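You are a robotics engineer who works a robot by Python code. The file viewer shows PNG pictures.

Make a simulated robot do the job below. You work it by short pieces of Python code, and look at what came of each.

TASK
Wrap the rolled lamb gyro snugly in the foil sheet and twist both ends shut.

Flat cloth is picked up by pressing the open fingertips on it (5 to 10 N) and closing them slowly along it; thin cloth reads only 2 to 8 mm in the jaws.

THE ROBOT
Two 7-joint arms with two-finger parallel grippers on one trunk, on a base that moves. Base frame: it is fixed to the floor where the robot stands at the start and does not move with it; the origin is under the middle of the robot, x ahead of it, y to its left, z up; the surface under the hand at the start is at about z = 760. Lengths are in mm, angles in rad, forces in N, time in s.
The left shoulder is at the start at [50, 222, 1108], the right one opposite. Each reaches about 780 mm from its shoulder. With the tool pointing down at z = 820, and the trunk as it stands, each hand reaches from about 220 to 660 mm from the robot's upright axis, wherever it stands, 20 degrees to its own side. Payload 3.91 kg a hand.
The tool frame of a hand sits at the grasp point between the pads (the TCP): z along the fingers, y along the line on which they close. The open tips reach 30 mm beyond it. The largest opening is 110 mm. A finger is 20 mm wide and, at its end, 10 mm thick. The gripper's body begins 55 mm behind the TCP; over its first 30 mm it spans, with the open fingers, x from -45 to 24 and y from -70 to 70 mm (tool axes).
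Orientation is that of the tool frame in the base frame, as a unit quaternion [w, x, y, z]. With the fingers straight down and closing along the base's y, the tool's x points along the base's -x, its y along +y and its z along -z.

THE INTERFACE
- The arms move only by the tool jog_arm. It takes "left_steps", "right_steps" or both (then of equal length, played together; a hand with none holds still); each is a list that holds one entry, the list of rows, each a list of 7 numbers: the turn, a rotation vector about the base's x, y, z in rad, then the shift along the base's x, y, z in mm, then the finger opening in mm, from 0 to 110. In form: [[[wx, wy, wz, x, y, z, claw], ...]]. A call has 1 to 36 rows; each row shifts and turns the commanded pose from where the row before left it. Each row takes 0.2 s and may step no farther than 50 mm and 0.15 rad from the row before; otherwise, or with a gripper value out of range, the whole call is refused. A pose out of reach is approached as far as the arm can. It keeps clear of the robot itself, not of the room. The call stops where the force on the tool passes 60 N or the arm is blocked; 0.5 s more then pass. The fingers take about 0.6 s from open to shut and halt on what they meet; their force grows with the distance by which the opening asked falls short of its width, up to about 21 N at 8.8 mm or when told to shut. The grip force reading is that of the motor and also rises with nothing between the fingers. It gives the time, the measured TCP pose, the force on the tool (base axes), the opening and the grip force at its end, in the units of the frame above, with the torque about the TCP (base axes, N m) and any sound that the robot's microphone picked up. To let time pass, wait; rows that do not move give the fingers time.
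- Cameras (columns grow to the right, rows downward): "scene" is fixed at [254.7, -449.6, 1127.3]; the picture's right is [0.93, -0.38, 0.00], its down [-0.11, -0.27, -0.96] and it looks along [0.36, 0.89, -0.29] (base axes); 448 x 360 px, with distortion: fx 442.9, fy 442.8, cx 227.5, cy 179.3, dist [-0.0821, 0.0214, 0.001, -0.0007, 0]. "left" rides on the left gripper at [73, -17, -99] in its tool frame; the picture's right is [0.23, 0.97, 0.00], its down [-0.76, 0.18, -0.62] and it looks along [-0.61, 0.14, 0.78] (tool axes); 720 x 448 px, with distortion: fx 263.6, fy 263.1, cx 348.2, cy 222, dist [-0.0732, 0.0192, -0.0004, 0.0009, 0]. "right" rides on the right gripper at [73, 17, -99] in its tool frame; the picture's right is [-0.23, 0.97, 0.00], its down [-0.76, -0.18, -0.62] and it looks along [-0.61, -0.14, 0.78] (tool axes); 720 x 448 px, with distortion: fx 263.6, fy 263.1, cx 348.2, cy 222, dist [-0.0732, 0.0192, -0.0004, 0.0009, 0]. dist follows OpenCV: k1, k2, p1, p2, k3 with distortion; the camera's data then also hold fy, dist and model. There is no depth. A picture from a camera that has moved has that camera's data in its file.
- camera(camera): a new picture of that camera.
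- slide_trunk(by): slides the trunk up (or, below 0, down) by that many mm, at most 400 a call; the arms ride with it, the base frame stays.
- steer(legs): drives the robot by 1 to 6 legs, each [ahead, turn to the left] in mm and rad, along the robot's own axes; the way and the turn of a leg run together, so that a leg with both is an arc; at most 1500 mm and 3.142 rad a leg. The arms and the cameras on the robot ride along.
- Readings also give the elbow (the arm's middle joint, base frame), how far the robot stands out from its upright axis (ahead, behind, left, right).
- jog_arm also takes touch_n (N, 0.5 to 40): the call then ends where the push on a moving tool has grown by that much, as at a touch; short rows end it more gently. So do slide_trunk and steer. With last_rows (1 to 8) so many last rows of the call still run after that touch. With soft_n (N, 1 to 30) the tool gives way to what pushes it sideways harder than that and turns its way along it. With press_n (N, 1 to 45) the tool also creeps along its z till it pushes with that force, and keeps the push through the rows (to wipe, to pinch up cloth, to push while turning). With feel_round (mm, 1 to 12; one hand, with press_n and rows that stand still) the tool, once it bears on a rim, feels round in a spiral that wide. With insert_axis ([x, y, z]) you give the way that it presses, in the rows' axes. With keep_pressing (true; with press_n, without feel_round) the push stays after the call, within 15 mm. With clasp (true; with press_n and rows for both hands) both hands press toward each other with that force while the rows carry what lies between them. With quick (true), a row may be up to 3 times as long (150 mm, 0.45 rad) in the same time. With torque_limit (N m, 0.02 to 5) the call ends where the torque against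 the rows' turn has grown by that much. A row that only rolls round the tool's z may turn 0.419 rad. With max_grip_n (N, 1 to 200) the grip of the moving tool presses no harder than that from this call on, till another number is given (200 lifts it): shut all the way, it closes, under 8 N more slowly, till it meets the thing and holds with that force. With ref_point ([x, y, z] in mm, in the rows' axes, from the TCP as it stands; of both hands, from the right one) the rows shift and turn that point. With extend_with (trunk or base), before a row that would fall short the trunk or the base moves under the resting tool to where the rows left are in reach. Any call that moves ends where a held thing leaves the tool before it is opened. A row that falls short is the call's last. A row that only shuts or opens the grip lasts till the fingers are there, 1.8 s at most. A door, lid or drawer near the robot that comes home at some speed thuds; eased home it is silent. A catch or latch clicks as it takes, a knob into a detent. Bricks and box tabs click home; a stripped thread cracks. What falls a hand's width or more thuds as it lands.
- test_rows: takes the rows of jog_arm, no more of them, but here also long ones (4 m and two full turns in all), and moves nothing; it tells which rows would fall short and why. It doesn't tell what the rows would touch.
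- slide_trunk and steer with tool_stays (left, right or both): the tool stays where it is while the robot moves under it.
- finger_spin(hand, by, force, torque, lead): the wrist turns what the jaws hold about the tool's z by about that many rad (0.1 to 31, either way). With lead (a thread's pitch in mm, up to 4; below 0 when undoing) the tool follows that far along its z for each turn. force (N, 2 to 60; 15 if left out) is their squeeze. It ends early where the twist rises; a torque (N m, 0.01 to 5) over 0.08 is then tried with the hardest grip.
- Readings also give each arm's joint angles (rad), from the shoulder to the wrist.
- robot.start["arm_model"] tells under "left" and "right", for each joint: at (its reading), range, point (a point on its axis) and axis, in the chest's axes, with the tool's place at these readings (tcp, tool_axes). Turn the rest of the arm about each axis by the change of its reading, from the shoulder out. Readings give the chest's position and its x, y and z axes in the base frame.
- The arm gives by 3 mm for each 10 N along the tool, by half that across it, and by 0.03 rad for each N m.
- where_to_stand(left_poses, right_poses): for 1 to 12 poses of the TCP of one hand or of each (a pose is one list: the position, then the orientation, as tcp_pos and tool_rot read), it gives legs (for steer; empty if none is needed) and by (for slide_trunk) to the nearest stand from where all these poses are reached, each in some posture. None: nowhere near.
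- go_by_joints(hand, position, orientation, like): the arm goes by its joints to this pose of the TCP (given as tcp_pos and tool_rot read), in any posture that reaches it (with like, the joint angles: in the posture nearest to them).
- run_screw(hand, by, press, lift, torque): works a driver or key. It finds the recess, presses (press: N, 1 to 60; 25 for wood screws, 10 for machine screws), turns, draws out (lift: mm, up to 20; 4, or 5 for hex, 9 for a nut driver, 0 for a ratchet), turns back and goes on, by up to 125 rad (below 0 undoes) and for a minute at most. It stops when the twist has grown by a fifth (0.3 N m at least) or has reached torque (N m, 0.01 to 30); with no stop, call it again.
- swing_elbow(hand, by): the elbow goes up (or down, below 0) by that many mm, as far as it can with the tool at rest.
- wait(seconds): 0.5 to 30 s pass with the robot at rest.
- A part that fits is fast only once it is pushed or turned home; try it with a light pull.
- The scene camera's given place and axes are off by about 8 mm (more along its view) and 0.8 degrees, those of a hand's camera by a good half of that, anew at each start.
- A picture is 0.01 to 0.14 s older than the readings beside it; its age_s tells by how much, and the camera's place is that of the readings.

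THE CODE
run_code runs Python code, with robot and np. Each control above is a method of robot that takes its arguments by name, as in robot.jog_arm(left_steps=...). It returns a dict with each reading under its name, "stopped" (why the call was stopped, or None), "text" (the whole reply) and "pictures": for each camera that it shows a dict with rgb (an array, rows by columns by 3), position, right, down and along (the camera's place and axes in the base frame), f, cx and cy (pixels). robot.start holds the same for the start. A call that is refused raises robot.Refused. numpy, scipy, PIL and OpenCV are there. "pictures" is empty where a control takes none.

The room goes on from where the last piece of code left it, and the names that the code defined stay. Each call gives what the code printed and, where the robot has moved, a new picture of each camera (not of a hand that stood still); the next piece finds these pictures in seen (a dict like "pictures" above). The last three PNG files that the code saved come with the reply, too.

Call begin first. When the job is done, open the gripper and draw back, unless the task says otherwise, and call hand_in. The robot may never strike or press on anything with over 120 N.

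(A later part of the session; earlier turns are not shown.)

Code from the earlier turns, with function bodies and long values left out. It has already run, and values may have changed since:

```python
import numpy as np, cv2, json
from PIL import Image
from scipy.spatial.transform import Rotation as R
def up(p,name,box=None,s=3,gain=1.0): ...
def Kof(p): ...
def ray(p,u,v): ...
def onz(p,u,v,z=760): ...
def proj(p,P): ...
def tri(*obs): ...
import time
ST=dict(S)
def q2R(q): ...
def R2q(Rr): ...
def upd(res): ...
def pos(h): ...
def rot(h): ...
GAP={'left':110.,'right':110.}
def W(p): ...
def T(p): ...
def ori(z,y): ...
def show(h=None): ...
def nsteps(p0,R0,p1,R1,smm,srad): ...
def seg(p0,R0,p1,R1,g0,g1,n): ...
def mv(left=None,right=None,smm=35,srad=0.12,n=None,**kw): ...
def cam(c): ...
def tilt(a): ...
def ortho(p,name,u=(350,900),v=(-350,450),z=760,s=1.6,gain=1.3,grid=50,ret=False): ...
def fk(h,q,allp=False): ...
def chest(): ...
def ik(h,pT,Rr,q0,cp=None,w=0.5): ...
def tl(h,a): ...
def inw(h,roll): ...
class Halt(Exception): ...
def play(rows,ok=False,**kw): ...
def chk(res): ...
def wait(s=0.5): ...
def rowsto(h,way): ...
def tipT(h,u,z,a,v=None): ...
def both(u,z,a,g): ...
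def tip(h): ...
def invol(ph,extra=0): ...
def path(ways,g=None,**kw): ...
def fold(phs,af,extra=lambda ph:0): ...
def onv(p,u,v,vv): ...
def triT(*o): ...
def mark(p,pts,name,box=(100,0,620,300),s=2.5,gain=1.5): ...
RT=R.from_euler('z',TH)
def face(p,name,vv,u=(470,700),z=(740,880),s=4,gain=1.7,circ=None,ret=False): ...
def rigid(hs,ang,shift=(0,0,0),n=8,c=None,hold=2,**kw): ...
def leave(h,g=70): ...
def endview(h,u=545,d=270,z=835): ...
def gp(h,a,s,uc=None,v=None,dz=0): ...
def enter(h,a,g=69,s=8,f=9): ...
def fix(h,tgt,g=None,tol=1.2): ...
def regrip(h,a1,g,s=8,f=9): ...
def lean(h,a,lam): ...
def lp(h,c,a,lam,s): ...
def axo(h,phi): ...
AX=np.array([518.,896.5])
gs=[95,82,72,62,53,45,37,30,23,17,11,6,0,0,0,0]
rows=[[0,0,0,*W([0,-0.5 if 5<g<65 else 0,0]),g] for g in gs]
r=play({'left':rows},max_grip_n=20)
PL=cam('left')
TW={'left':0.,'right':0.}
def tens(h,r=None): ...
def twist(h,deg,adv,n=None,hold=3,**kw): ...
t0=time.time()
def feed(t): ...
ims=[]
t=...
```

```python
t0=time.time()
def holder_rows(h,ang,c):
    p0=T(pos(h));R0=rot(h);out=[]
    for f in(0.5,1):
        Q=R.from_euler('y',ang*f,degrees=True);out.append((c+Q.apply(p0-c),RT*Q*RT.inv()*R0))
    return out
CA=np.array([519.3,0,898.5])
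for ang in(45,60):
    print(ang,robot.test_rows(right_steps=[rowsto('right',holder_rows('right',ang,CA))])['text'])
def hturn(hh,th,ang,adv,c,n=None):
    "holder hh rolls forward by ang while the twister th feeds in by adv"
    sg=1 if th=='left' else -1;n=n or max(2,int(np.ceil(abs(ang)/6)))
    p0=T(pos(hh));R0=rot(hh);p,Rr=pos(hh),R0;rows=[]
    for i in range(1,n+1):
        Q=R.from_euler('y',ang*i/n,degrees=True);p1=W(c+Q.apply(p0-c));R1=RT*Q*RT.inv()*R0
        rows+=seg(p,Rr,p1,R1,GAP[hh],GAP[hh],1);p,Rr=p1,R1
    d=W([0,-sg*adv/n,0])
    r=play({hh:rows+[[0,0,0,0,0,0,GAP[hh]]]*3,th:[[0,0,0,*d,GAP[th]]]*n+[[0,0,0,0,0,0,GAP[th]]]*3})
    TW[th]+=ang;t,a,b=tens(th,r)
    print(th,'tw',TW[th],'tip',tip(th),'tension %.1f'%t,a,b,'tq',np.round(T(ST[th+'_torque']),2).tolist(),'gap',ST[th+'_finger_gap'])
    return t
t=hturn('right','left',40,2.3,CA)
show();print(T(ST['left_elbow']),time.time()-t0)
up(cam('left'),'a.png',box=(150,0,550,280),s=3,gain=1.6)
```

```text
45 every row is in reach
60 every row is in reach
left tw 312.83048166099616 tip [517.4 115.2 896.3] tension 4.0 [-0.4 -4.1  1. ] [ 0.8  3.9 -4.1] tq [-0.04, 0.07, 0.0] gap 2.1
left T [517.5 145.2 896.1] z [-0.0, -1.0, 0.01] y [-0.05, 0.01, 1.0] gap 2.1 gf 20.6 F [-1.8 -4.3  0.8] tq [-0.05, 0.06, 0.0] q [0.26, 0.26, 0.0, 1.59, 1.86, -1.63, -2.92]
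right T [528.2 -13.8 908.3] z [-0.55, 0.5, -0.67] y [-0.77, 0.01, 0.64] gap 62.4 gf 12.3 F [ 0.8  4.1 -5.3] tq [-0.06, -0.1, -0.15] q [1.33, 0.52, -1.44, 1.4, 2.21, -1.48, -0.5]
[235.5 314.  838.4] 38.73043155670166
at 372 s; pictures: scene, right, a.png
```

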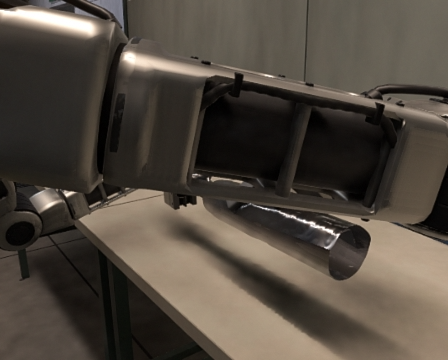

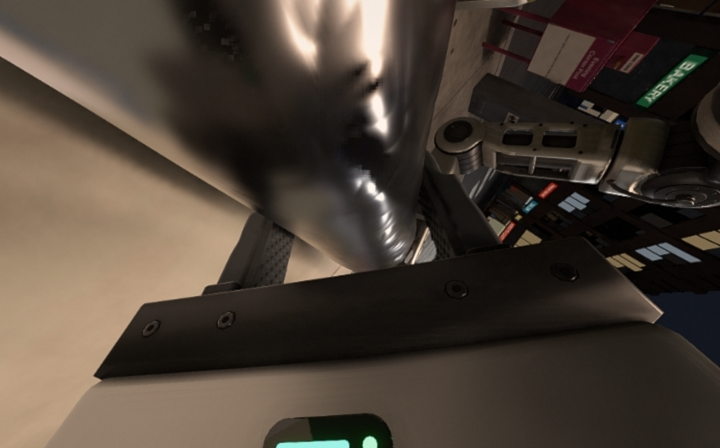

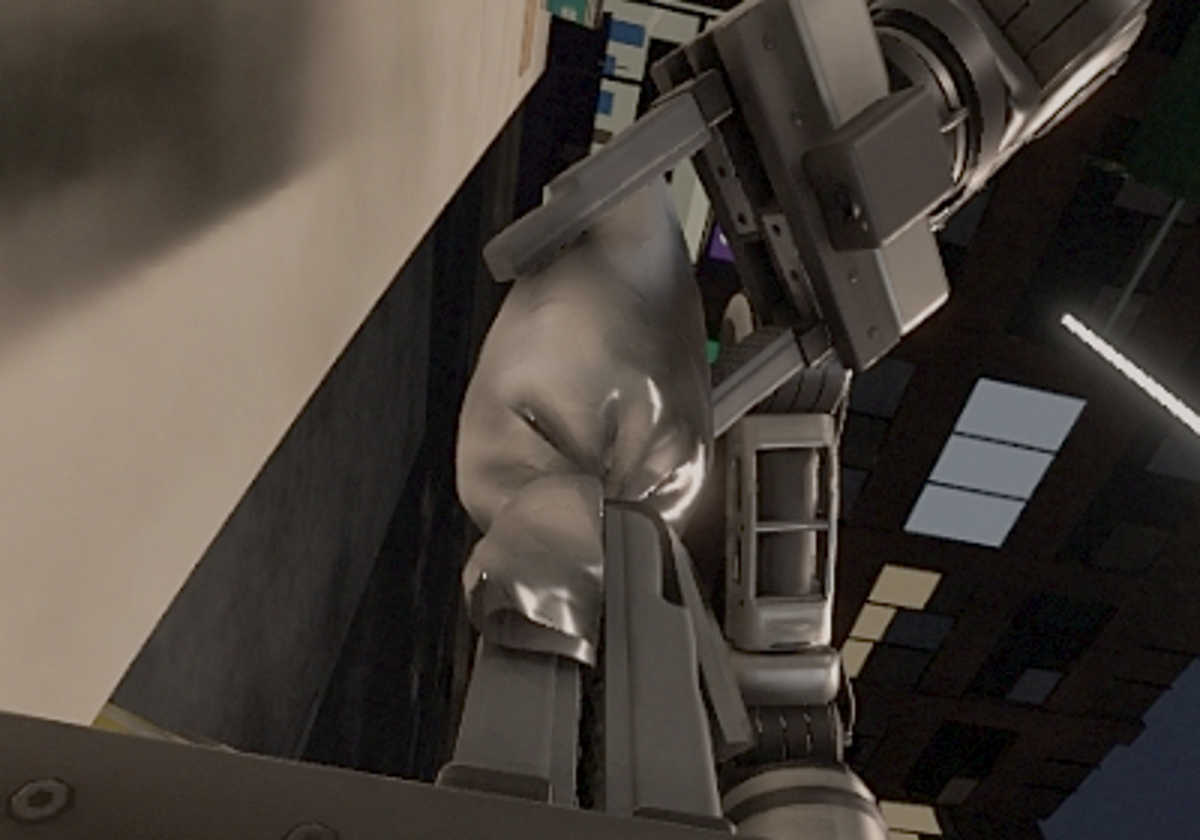

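```python
t0=time.time()
twist('left',0,1.5,n=2,hold=2)
play({'left':[[0,0,0,0,0,0,g] for g in(6,9,12,14,14)]})
A=cam('left')['rgb'][:280,150:550];show('left')
d=W([0,6,0])
r=play({'left':[[0,0,0,*d,g] for g in(14,14,14,14,14,14,14,14,14,14,14,14)]+[[0,0,0,0,0,0,14]]*2})
show();print(T(ST['left_elbow']),time.time()-t0)
PL=cam('left');B=PL['rgb'][:280,150:550]
Image.fromarray((255*(np.hstack([A,B])/255.)**(1/1.6)).astype(np.uint8)).resize((1600,560),Image.BICUBIC).save('b.png')
up(PL,'a.png',box=(250,40,450,220),s=5,gain=1.6)
```

```text
left tw 312.83048166099616 tip [519.1 113.9 895.5] tension 2.4 [-0.9 -2.4  0.8] [ 0.5  2.4 -3.8] tq [-0.05, 0.07, -0.05] gap 2.1 q7 -2.918
left T [518.9 144.2 894.9] z [-0.0, -1.0, -0.0] y [-0.05, -0.0, 1.0] gap 13.6 gf 0.0 F [-0.  -0.2  0.5] tq [-0.01, 0.02, -0.03] q [0.26, 0.26, 0.0, 1.59, 1.85, -1.63, -2.92]
left T [520.6 217.6 896.4] z [-0.0, -1.0, -0.0] y [-0.06, -0.0, 1.0] gap 13.7 gf 0.1 F [ 0.5 -0.5 -0.2] tq [-0.02, 0.02, 0.02] q [0.3, 0.37, 0.1, 1.47, 1.95, -1.76, -2.96]
right T [527.5 -15.1 909.4] z [-0.55, 0.5, -0.66] y [-0.77, 0.0, 0.64] gap 62.1 gf 12.0 F [-0.2 -0.2 -2.7] tq [-0.05, -0.04, -0.01] q [1.33, 0.53, -1.44, 1.4, 2.21, -1.48, -0.5]
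[242.5 350.8 849.1] 58.50149703025818
at 377 s; pictures: scene, left, b.png, a.png
```

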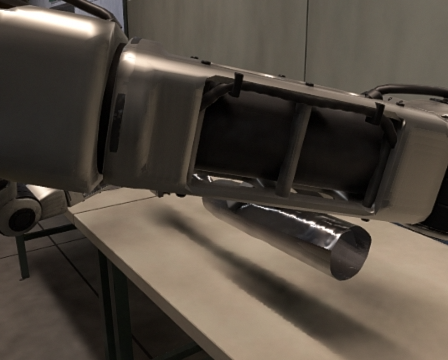

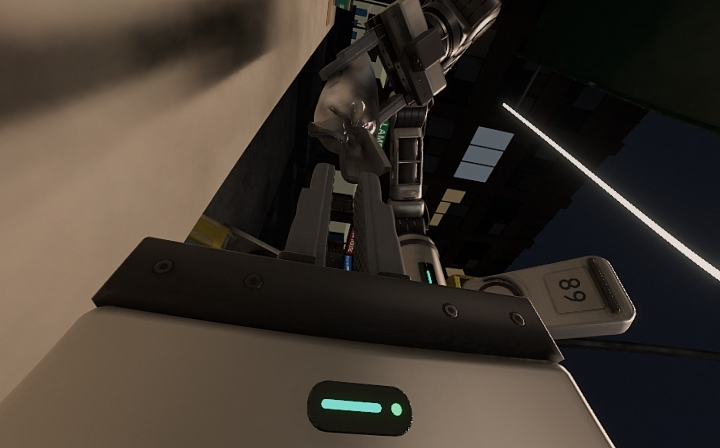

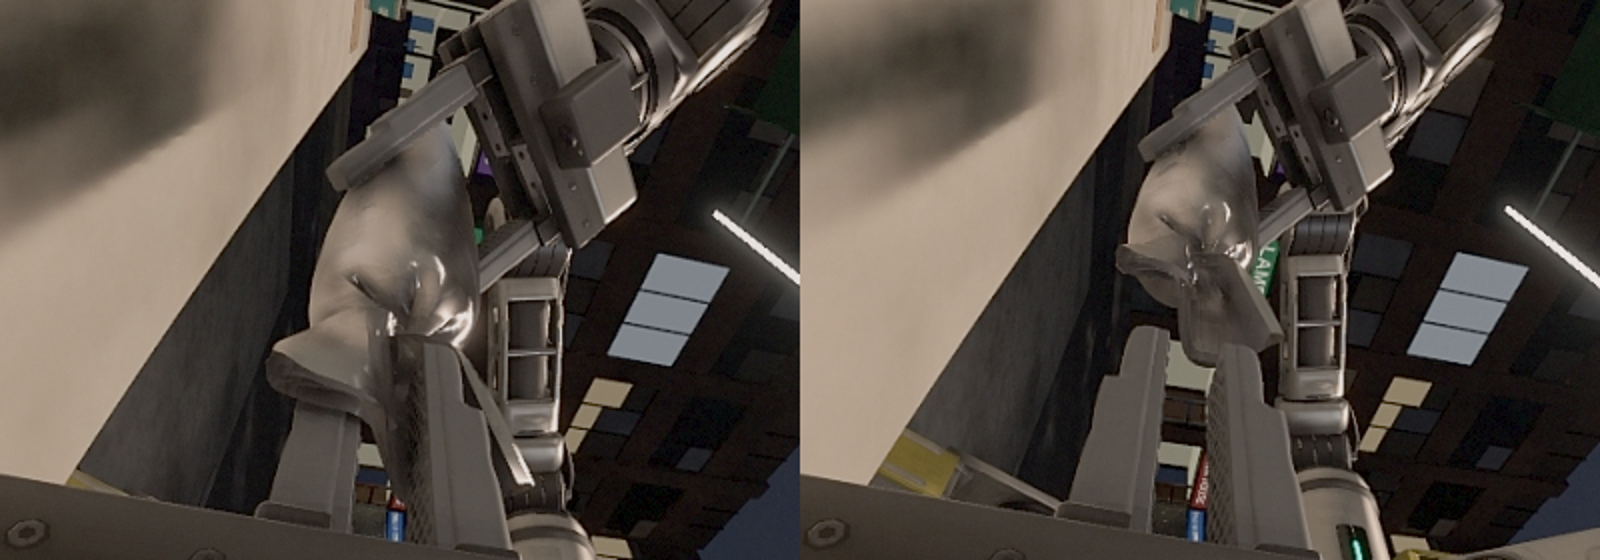

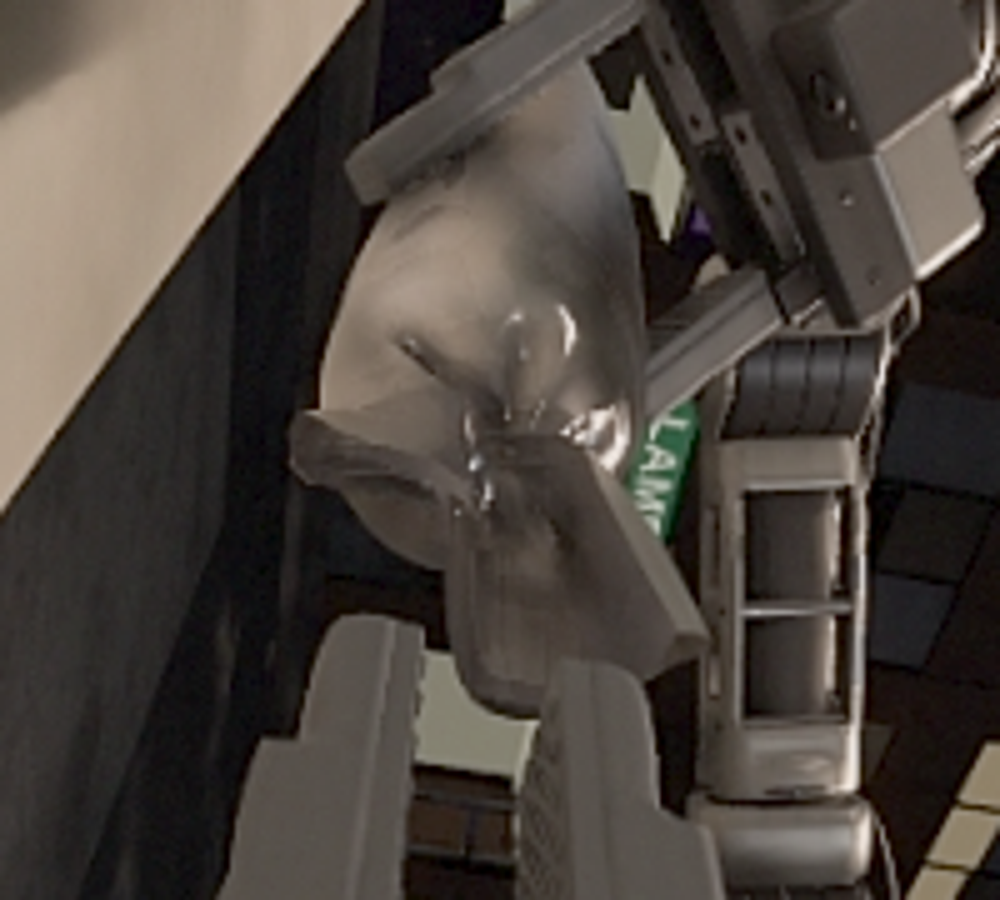

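```python
t0=time.time()
GAP['left']=90
rows=[[0,0,0,*W([0,5,0]),90]]*3
play({'left':rows})
rigid(['right'],-40,n=7,c=CA,hold=1)
ims=[]
for k in range(3):
    play({'left':[[*W([0,np.radians(112)/6,0]),0,0,0,90]]*6+[[0,0,0,0,0,0,90]]*2})
    PL=cam('left');show('left')
    ims.append(np.hstack([face(PL,'',vv,u=(465,575),circ=(518.5,897,31),s=4,z=(845,950),ret=True) for vv in(155,120,87)]))
Image.fromarray(np.vstack(ims)).save('b.png')
show();print(T(ST['left_elbow']),time.time()-t0)
up(PL,'a.png',box=(250,20,450,200),s=5,gain=1.6)
```

```text
left T [519.4 232.1 897.1] z [0.0, -1.0, -0.0] y [0.95, 0.0, -0.33] gap 89.9 gf 0.1 F [ 0.1 -0.  -0.2] tq [0.02, 0.0, 0.01] q [0.3, 0.61, -0.14, 1.44, 2.2, -1.59, -1.12]
left T [519.6 232.4 897. ] z [-0.0, -1.0, -0.0] y [-0.66, 0.0, -0.75] gap 89.9 gf 0.0 F [-0.   0.5  0. ] tq [0.02, 0.02, 0.02] q [0.4, 0.82, -0.47, 1.43, 2.47, -1.43, 0.67]
left T [520.  230.9 896.7] z [-0.0, -1.0, 0.0] y [-0.45, 0.0, 0.89] gap 89.9 gf 0.1 F [ 0.1 -0.  -0.8] tq [0.0, -0.04, 0.0] q [0.48, 0.91, -0.65, 1.44, 2.6, -1.37, 2.53]
left T [520.  230.9 896.7] z [-0.0, -1.0, 0.0] y [-0.45, 0.0, 0.89] gap 89.9 gf 0.1 F [ 0.1 -0.  -0.8] tq [0.0, -0.04, 0.0] q [0.48, 0.91, -0.65, 1.44, 2.6, -1.37, 2.53]
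right T [515.8 -13.7 912.1] z [0.0, 0.5, -0.87] y [-1.0, 0.0, -0.0] gap 62.0 gf 12.1 F [-0.3 -0.  -3.1] tq [-0.02, 0.01, -0.01] q [1.43, 0.73, -1.5, 1.97, 1.61, -1.08, -0.3]
[239.6 464.3 943.9] 96.0948691368103
at 385 s; pictures: scene, right, left, b.png, a.png
```

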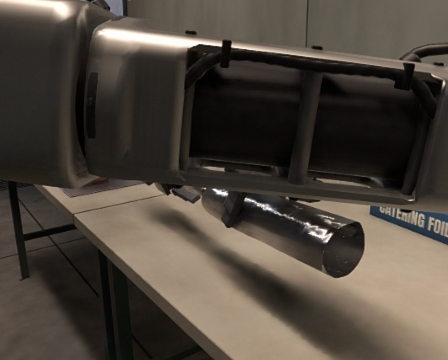

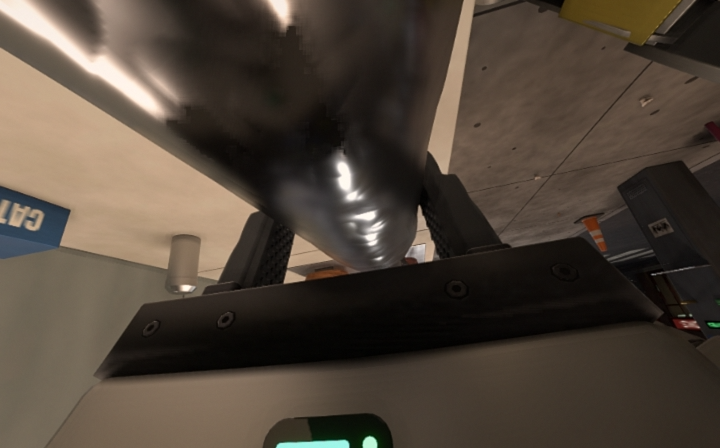

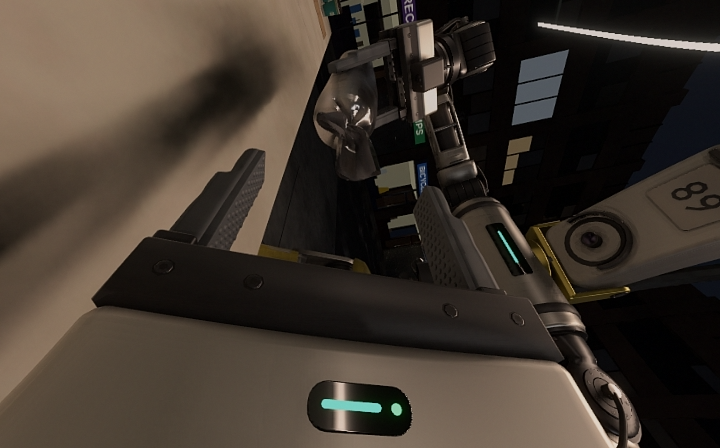

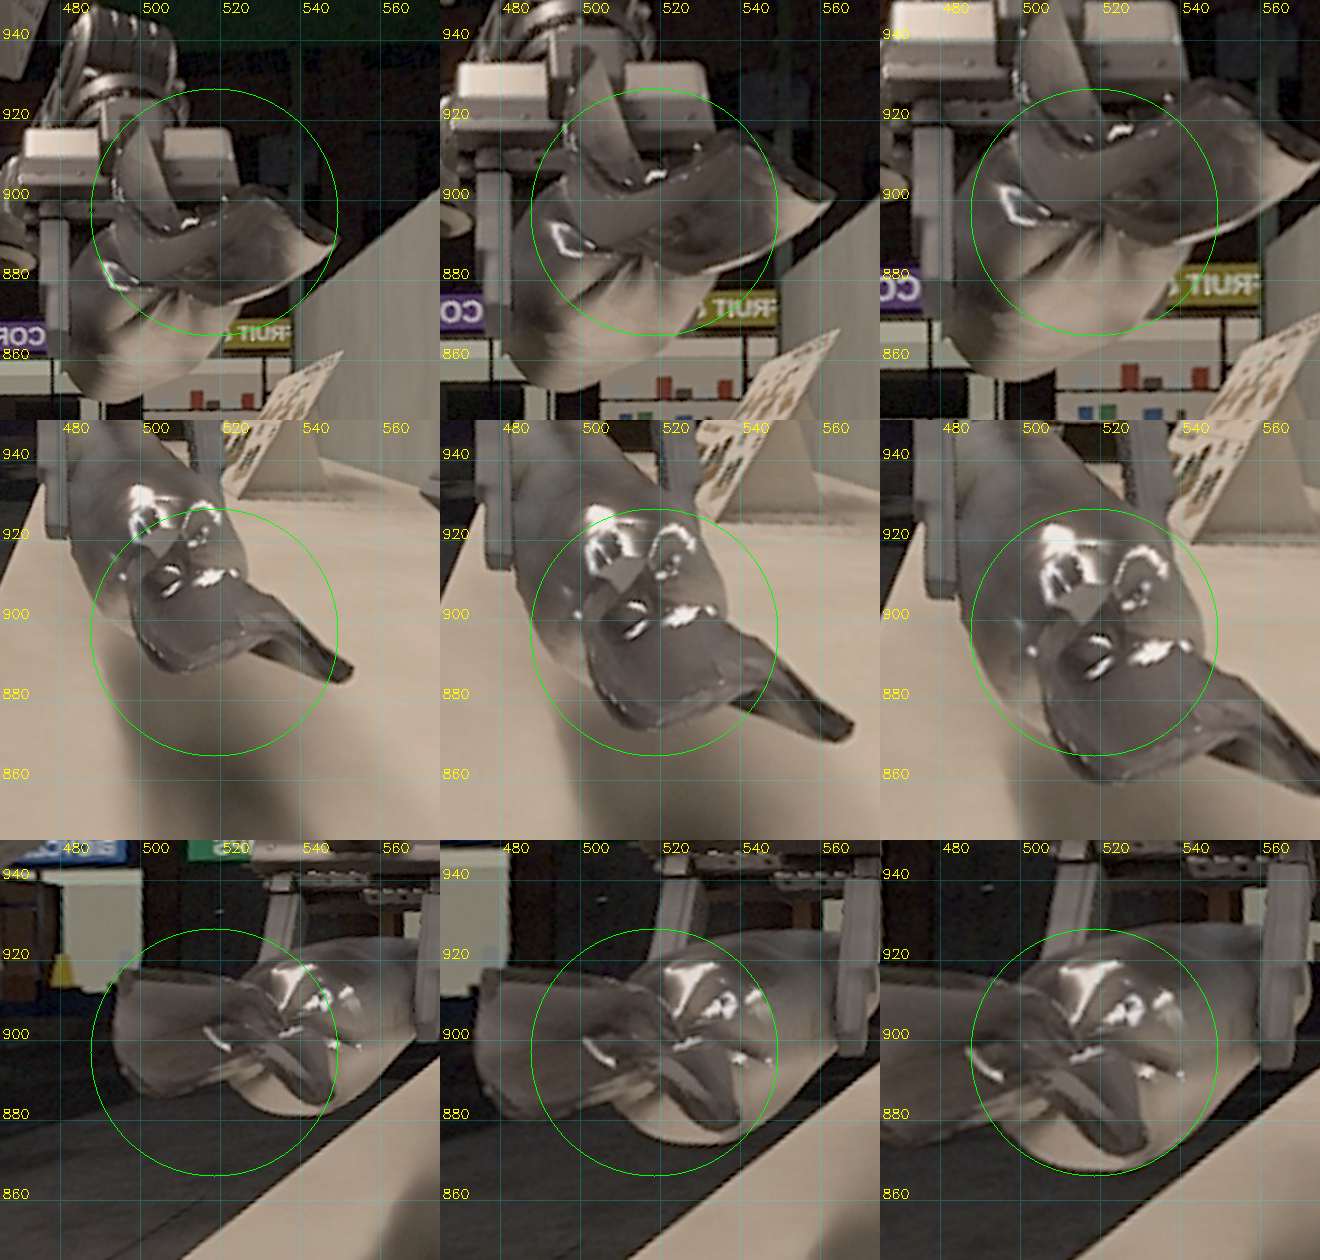

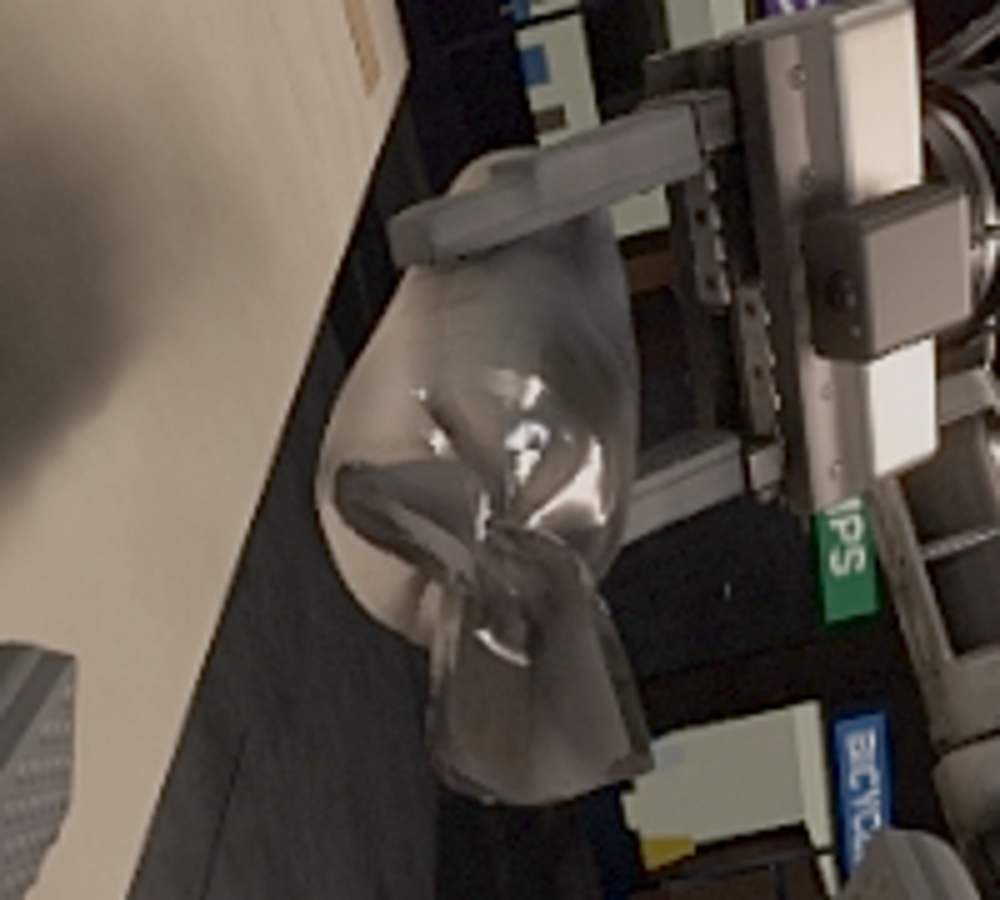

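```python
t0=time.time()
Rr=rot('left');AX=np.array([517.,895.])
mv(left=([AX[0],200,AX[1]],Rr,70),smm=16)
mv(left=([AX[0],153,AX[1]],Rr,70),smm=10);wait();fix('left',(np.array([AX[0],153,AX[1]]),Rr))
r=play({'left':[[0,0,0,0,0,0,g] for g in(55,42,30,20,12,5,0,0,0,0)]},max_grip_n=20)
show();print(tens('left',r))
ims=[cam('left')['rgb'][:280,150:550]]
TW['left']=285.
t=1.5
for i in range(3):
    t=twist('left',40,feed(t))
    ims.append(cam('left')['rgb'][:280,150:550])
    if t>8 or abs(T(ST['left_torque'])[1])>0.25: break
Image.fromarray((255*(np.hstack(ims)/255.)**(1/1.6)).astype(np.uint8)).save('b.png')
up(cam('left'),'a.png',box=(250,40,450,240),s=4.5,gain=1.6)
print(T(ST['left_elbow']),time.time()-t0)
```

```text
left T [516.3 153.1 893.2] z [-0.0, -1.0, 0.0] y [-0.45, 0.0, 0.89] gap 2.2 gf 21.1 F [-0.7  0.2  0. ] tq [-0.03, -0.02, 0.01] q [0.47, 0.81, -0.71, 1.58, 2.51, -1.16, 2.6]
right T [515.8 -13.6 912.2] z [0.0, 0.5, -0.87] y [-1.0, 0.0, -0.0] gap 62.1 gf 12.4 F [-0.8 -1.  -2.1] tq [-0.04, -0.03, 0.03] q [1.43, 0.73, -1.5, 1.97, 1.61, -1.08, -0.3]
(-0.02625751475857507, array([-0.,  0., -0.]), array([ 0., -0., -3.]))
left tw 325.0 tip [517.2 122.3 892.4] tension 0.3 [-0.  -0.4 -0.3] [-0.3  0.2 -3.1] tq [0.01, 0.04, 0.0] gap 2.2 q7 1.983
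left tw 365.0 tip [517.1 122.9 892.5] tension 0.5 [ 0.5 -0.4 -0. ] [-0.6  0.6 -2.8] tq [-0.04, 0.03, 0.02] gap 2.2 q7 1.358
left tw 405.0 tip [517.1 119.9 893. ] tension 0.2 [ 0.1 -0.5 -0.4] [-0.1 -0.1 -2.7] tq [0.01, 0.02, 0.02] gap 2.2 q7 0.716
[231.1 388.8 868.5] 144.77136635780334
at 397 s; pictures: scene, left, b.png, a.png
```

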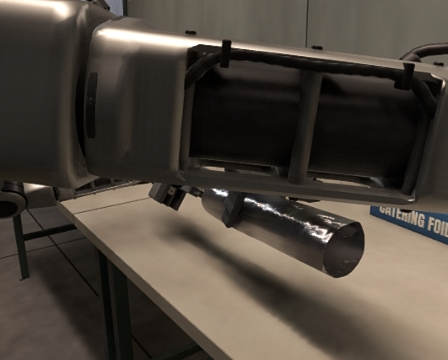

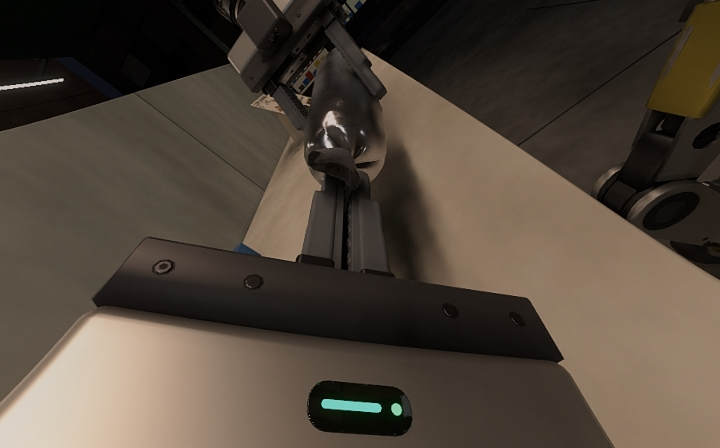

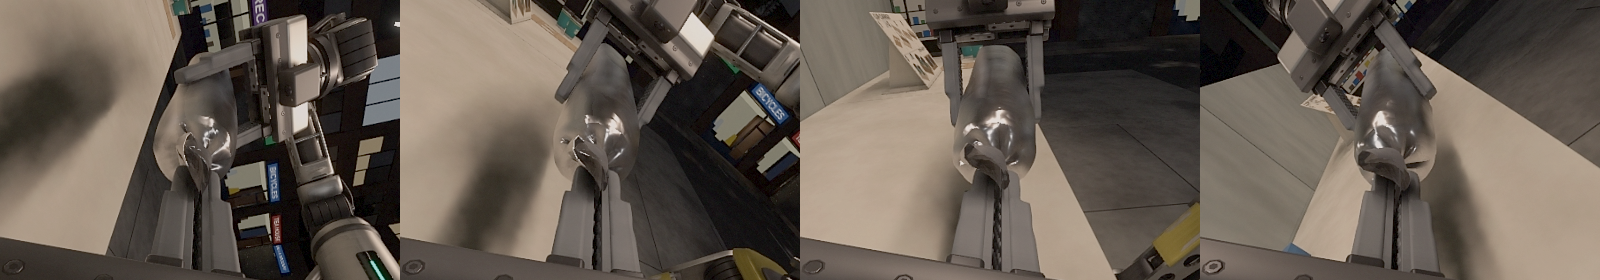

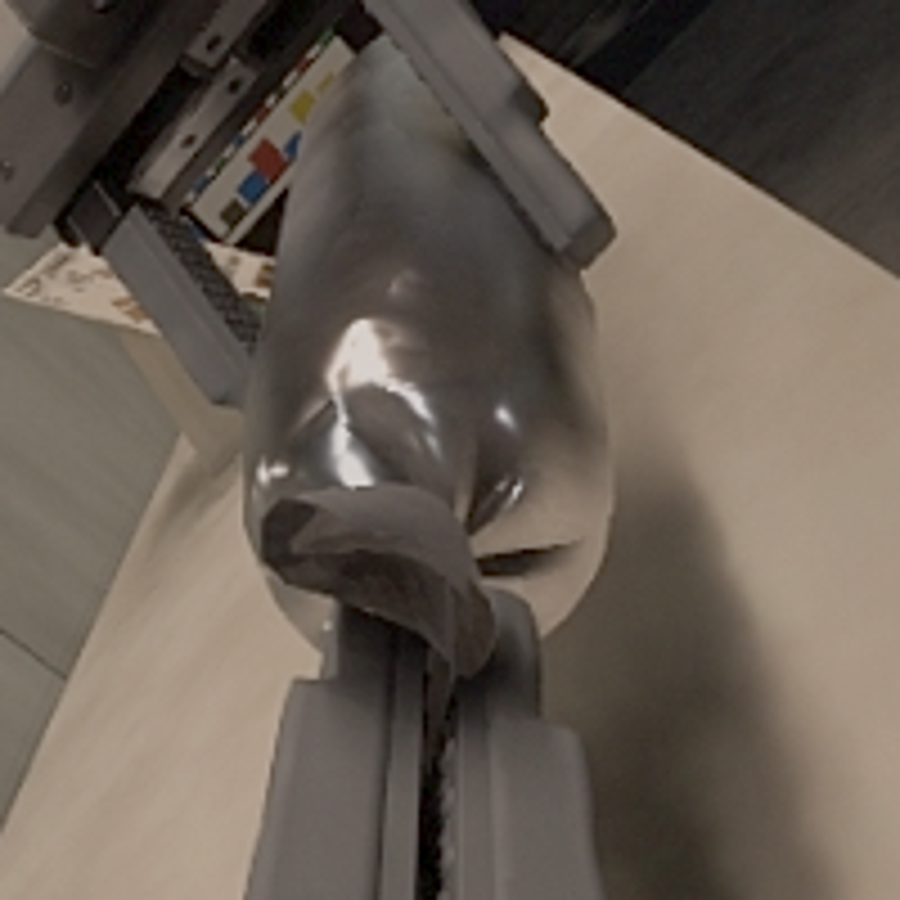

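```python
t0=time.time()
def feed(t): return float(np.clip(1.5+(t-3)*0.8,0,5))
ims=[]
for i in range(4):
    t=twist('left',42,feed(t))
    ims.append(cam('left')['rgb'][:280,150:550])
    if t>7 or abs(T(ST['left_torque'])[1])>0.2: break
Image.fromarray((255*(np.hstack(ims)/255.)**(1/1.6)).astype(np.uint8)).save('b.png')
up(cam('left'),'a.png',box=(250,40,450,240),s=4.5,gain=1.6)
print(T(ST['left_elbow']),time.time()-t0)
```

```text
left tw 447.0 tip [516.8 118.9 893. ] tension 0.6 [ 0.3 -0.7 -0.2] [ 0.2  0.5 -2.9] tq [0.03, 0.01, 0.0] gap 2.2 q7 0.026
left tw 489.0 tip [516.5 118.7 893.1] tension 0.8 [ 0.1 -0.7 -0.1] [-0.1  0.9 -2.8] tq [0.02, 0.01, 0.04] gap 2.2 q7 -0.672
left tw 531.0 tip [515.9 121.1 892.6] tension 0.6 [ 0.4 -0.4  0.2] [-0.2  0.8 -2.4] tq [-0.01, -0.01, 0.01] gap 2.2 q7 -1.377
left tw 573.0 tip [516.6 120.1 893.1] tension 1.1 [-0.1 -1.  -0. ] [-0.   1.1 -2.8] tq [-0.02, -0.01, -0.01] gap 2.2 q7 -2.089
[234.3 315.6 835.9] 179.03664827346802
at 403 s; pictures: scene, left, b.png, a.png
```

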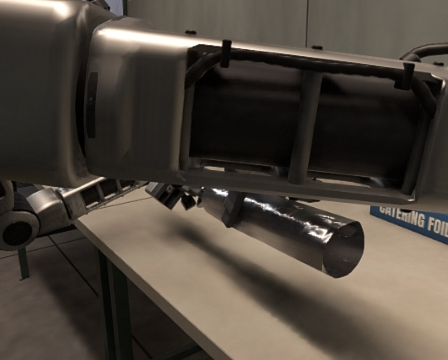

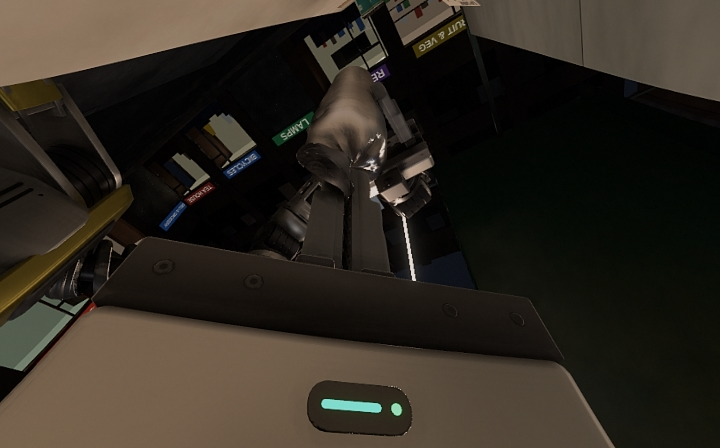

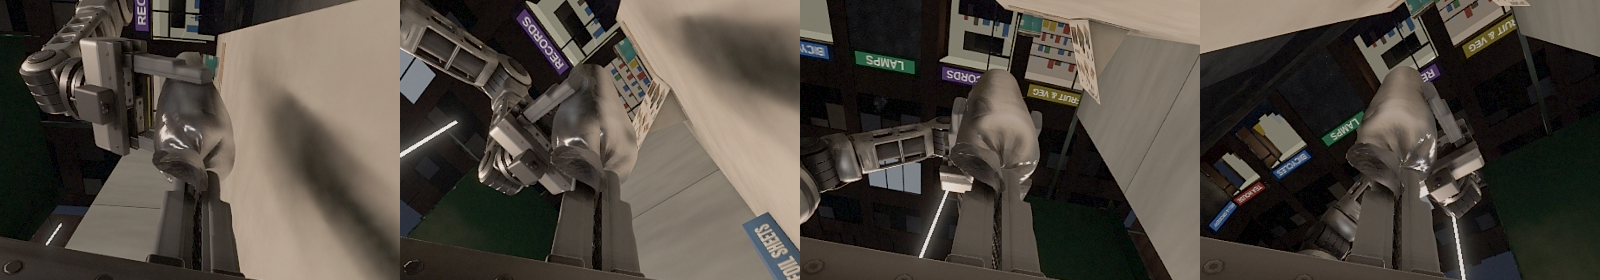

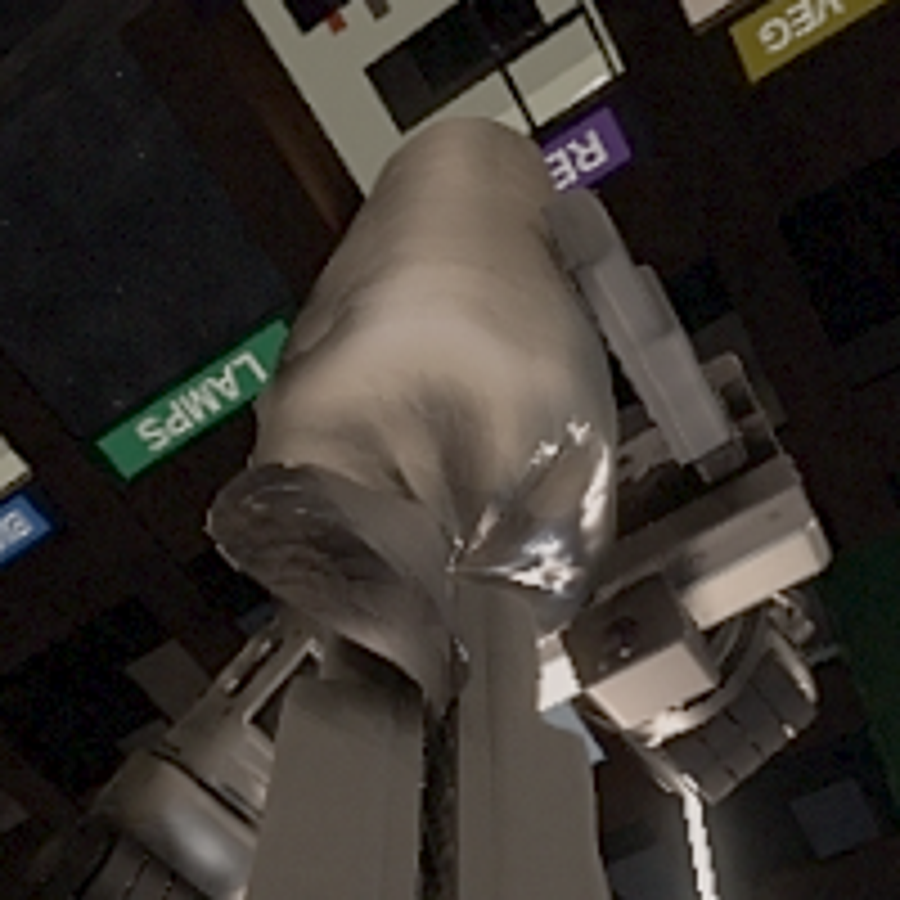

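```python
t0=time.time()
play({'left':[[0,0,0,0,0,0,g] for g in(6,9,12,14,14)]})
A=cam('left')['rgb'][60:240,250:450]
d=W([0,7,0])
r=play({'left':[[0,0,0,*d,14]]*10+[[0,0,0,0,0,0,14]]*2})
B=cam('left')['rgb'][60:240,250:450];show('left')
Image.fromarray((255*(np.hstack([A,B])/255.)**(1/1.6)).astype(np.uint8)).resize((1600,720),Image.BICUBIC).save('b.png')
# back to camera-down roll, then over the end
M=(RT.inv()*rot('left')).as_matrix();ph=np.degrees(np.arctan2(-M[0,0],-M[2,0]));print(ph)
mv(left=([520,250,915],axo('left',0),100),smm=20,srad=0.14)
mv(left=([520,215,975],ori([0,-0.6,-0.8],[1,0,0]),110),smm=25,srad=0.14)
mv(left=([520,135,985],ori([0,0.05,-1],[1,0,0]),110),smm=25,srad=0.14);wait()
show();print(T(ST['left_elbow']),time.time()-t0)
PL=cam('left');ortho(PL,'a.png',u=(450,590),v=(-10,190),z=897,s=6,grid=10,gain=1.7)
```

```text
left T [516.3 221.6 894. ] z [0.0, -1.0, 0.0] y [0.71, 0.0, 0.71] gap 14.5 gf 0.0 F [1.1 0.6 0.5] tq [0.01, 0.0, 0.0] q [0.28, 0.38, 0.1, 1.47, 1.96, -1.76, -2.13]
-44.98322805768864
left T [520.  134.2 986.6] z [-0.0, 0.05, -1.0] y [1.0, -0.0, -0.0] gap 108.4 gf 0.1 F [-0.2 -0.6 -0.4] tq [-0.02, -0.01, 0.03] q [1.44, 0.49, -1.16, 1.81, 1.52, -1.98, -0.35]
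right T [516.9 -14.2 911.7] z [0.0, 0.5, -0.87] y [-1.0, 0.0, -0.0] gap 62.1 gf 12.0 F [ 0.1 -0.1 -3.2] tq [-0.09, 0.05, 0.0] q [1.45, 0.73, -1.52, 1.97, 1.63, -1.08, -0.3]
[ 414.6  370.7 1074.5] 131.8100574016571
at 414 s; pictures: scene, left, b.png, a.png
```

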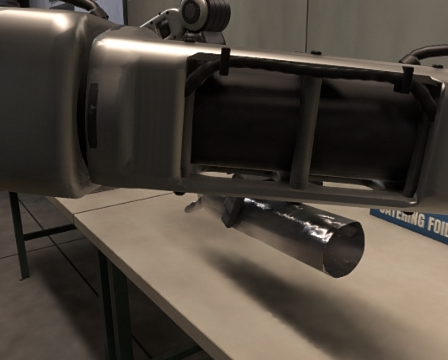

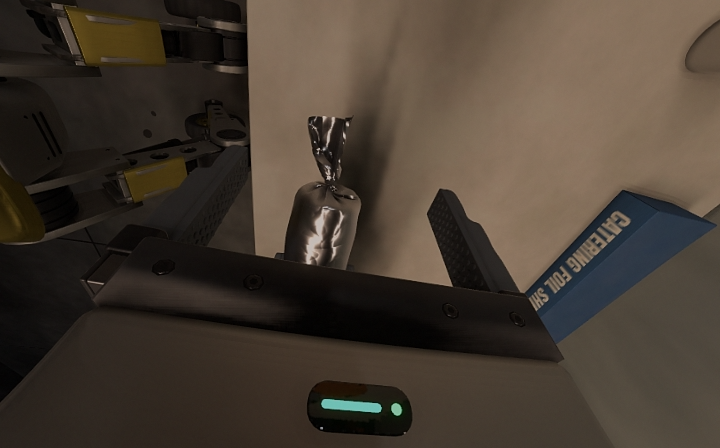

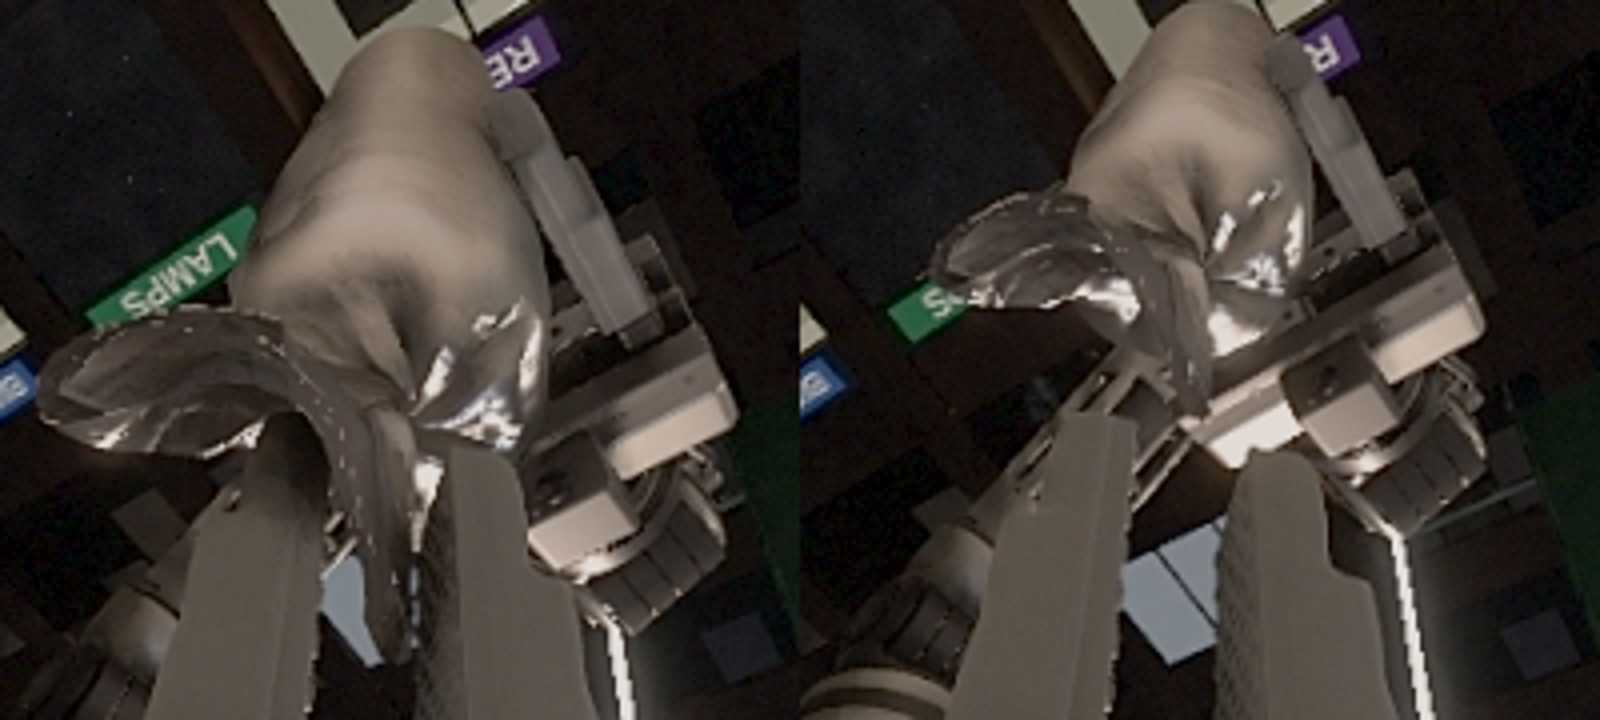

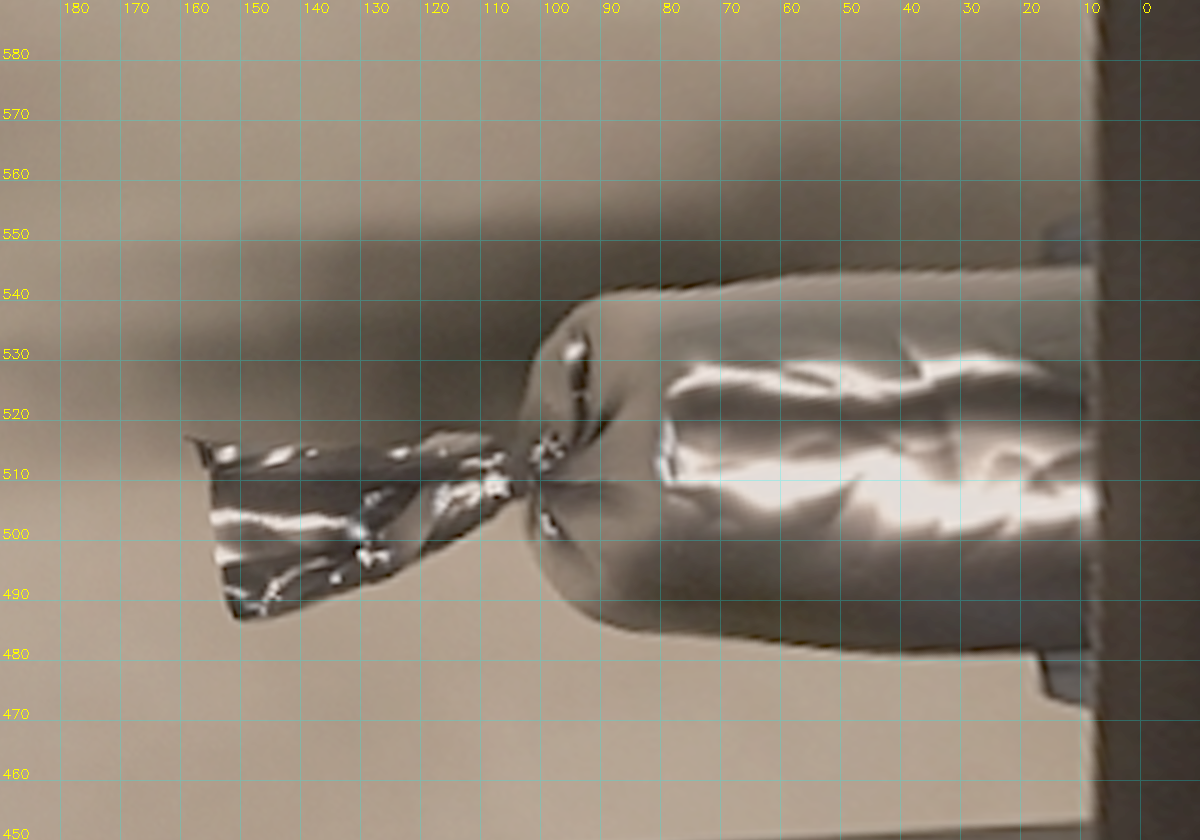

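```python
t0=time.time()
# tool down, camera on the near side, fingers behind the tail
Rv=ori([0,0,-1],[0,1,0])
mv(left=([560,175,985],Rv,40),smm=25,srad=0.14)
mv(left=([566,140,905],Rv,40),smm=14,touch_n=5);wait()
show();PL=cam('left');print(T(PL['position']),time.time()-t0)
ortho(PL,'a.png',u=(475,550),v=(70,170),z=895,s=12,grid=0,gain=1.9)
```

```text
left T [563.1 139.3 905.4] z [-0.0, 0.0, -1.0] y [0.0, 1.0, 0.0] gap 40.0 gf 0.2 F [-0.6  0.7  0.4] tq [0.0, 0.01, -0.01] q [1.47, 0.53, -1.48, 1.66, 1.49, -1.62, 1.06]
right T [516.9 -14.2 911.7] z [0.0, 0.5, -0.87] y [-1.0, 0.0, -0.0] gap 62.1 gf 12.0 F [-0.5  0.8 -2.2] tq [-0.01, 0.03, -0.02] q [1.44, 0.73, -1.51, 1.97, 1.62, -1.08, -0.3]
[ 488.9  123.2 1004.2] 71.69142246246338
at 421 s; pictures: scene, left, a.png
```

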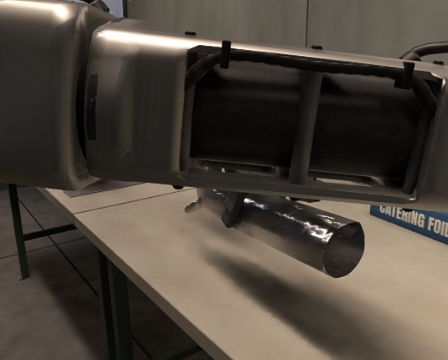

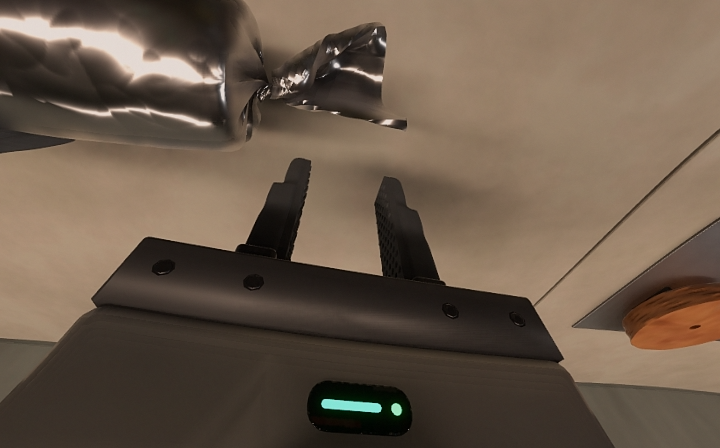

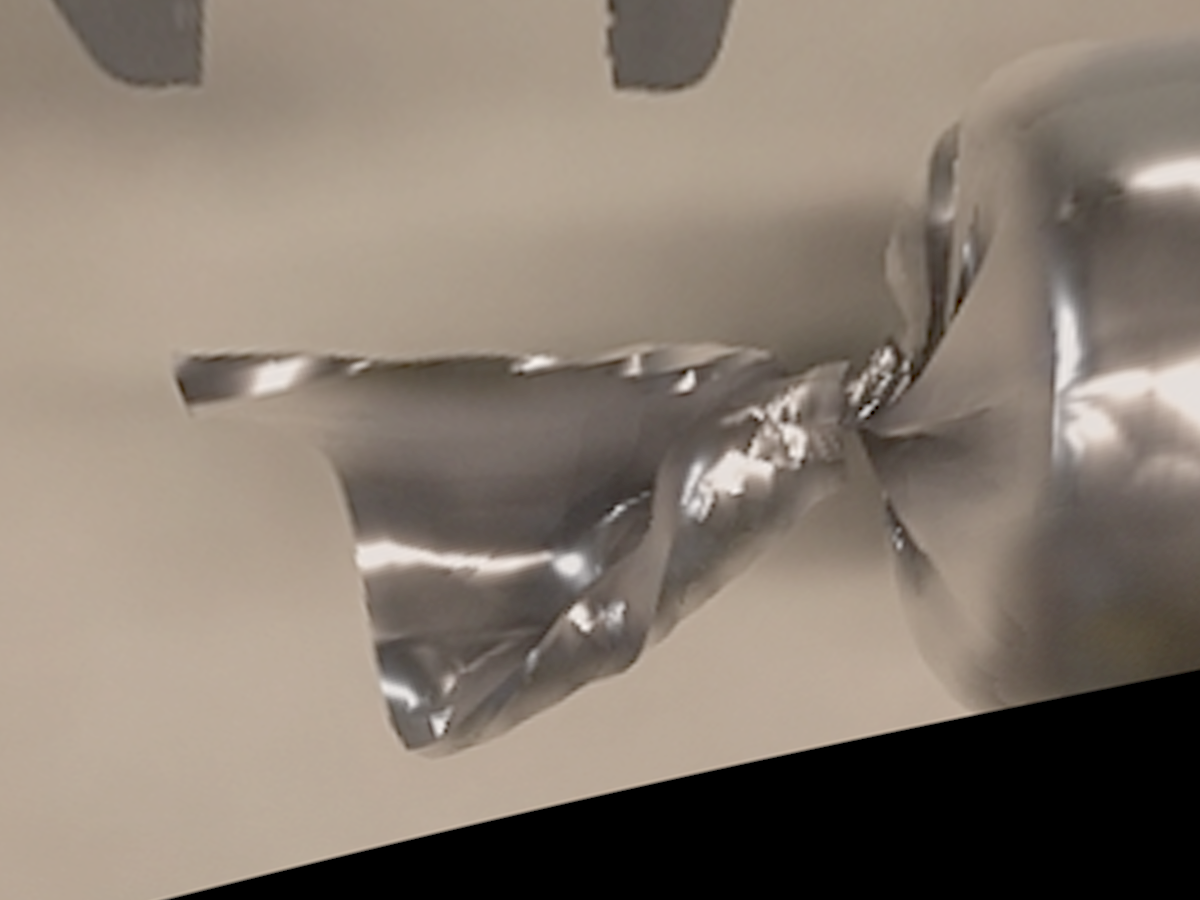

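```python
t0=time.time()
mv(left=([560,170,985],Rv,60),smm=25)
mv(left=([520,140,985],lean('left',0,12)[1],94),smm=25,srad=0.14)
def center(h,s=15): return tip(h)-s*T(rot(h).apply([0,0,1]))
c=center('right');print(c)
rigid(['right'],0,(525-c[0],0,803-c[2]),n=8,hold=2)
mv(right=(T(pos('right'))+[0,0,-16],None,0),smm=2,touch_n=2,ok=True)
r=wait();print(center('right'),r['right_mean force'],time.time()-t0)
mv(left=([525,130,905],lean('left',0,12)[1],94),smm=25);wait()
show()
PL=cam('left');ortho(PL,'a.png',u=(450,590),v=(-30,190),z=791,s=5,grid=10,gain=1.7)
print(time.time()-t0)
```

```text
[516.9  -6.7 898.7]
stopped: stopped in row 9 (right hand): the force on the tool changed by as much as was asked; the commanded pose now lies on the row's line, as far along as the tool got
[527.2  -7.6 793.5] [-0.15, 0.32, -1.89] 108.46704483032227
left T [526.  129.6 905.4] z [0.0, -0.21, -0.98] y [1.0, 0.0, 0.0] gap 93.9 gf 0.0 F [ 0.6 -0.2  0. ] tq [-0.01, -0.01, 0.01] q [1.34, 0.67, -1.35, 1.86, 1.52, -1.51, -0.47]
right T [526.3 -16.5 803.9] z [0.0, 0.5, -0.87] y [-1.0, 0.0, -0.0] gap 62.1 gf 11.2 F [ 0.1  0.3 -2. ] tq [0.08, -0.02, 0.01] q [1.23, 0.68, -1.62, 1.82, 1.46, -0.89, -0.42]
130.8948061466217
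at 432 s; pictures: scene, right, left, a.png
```

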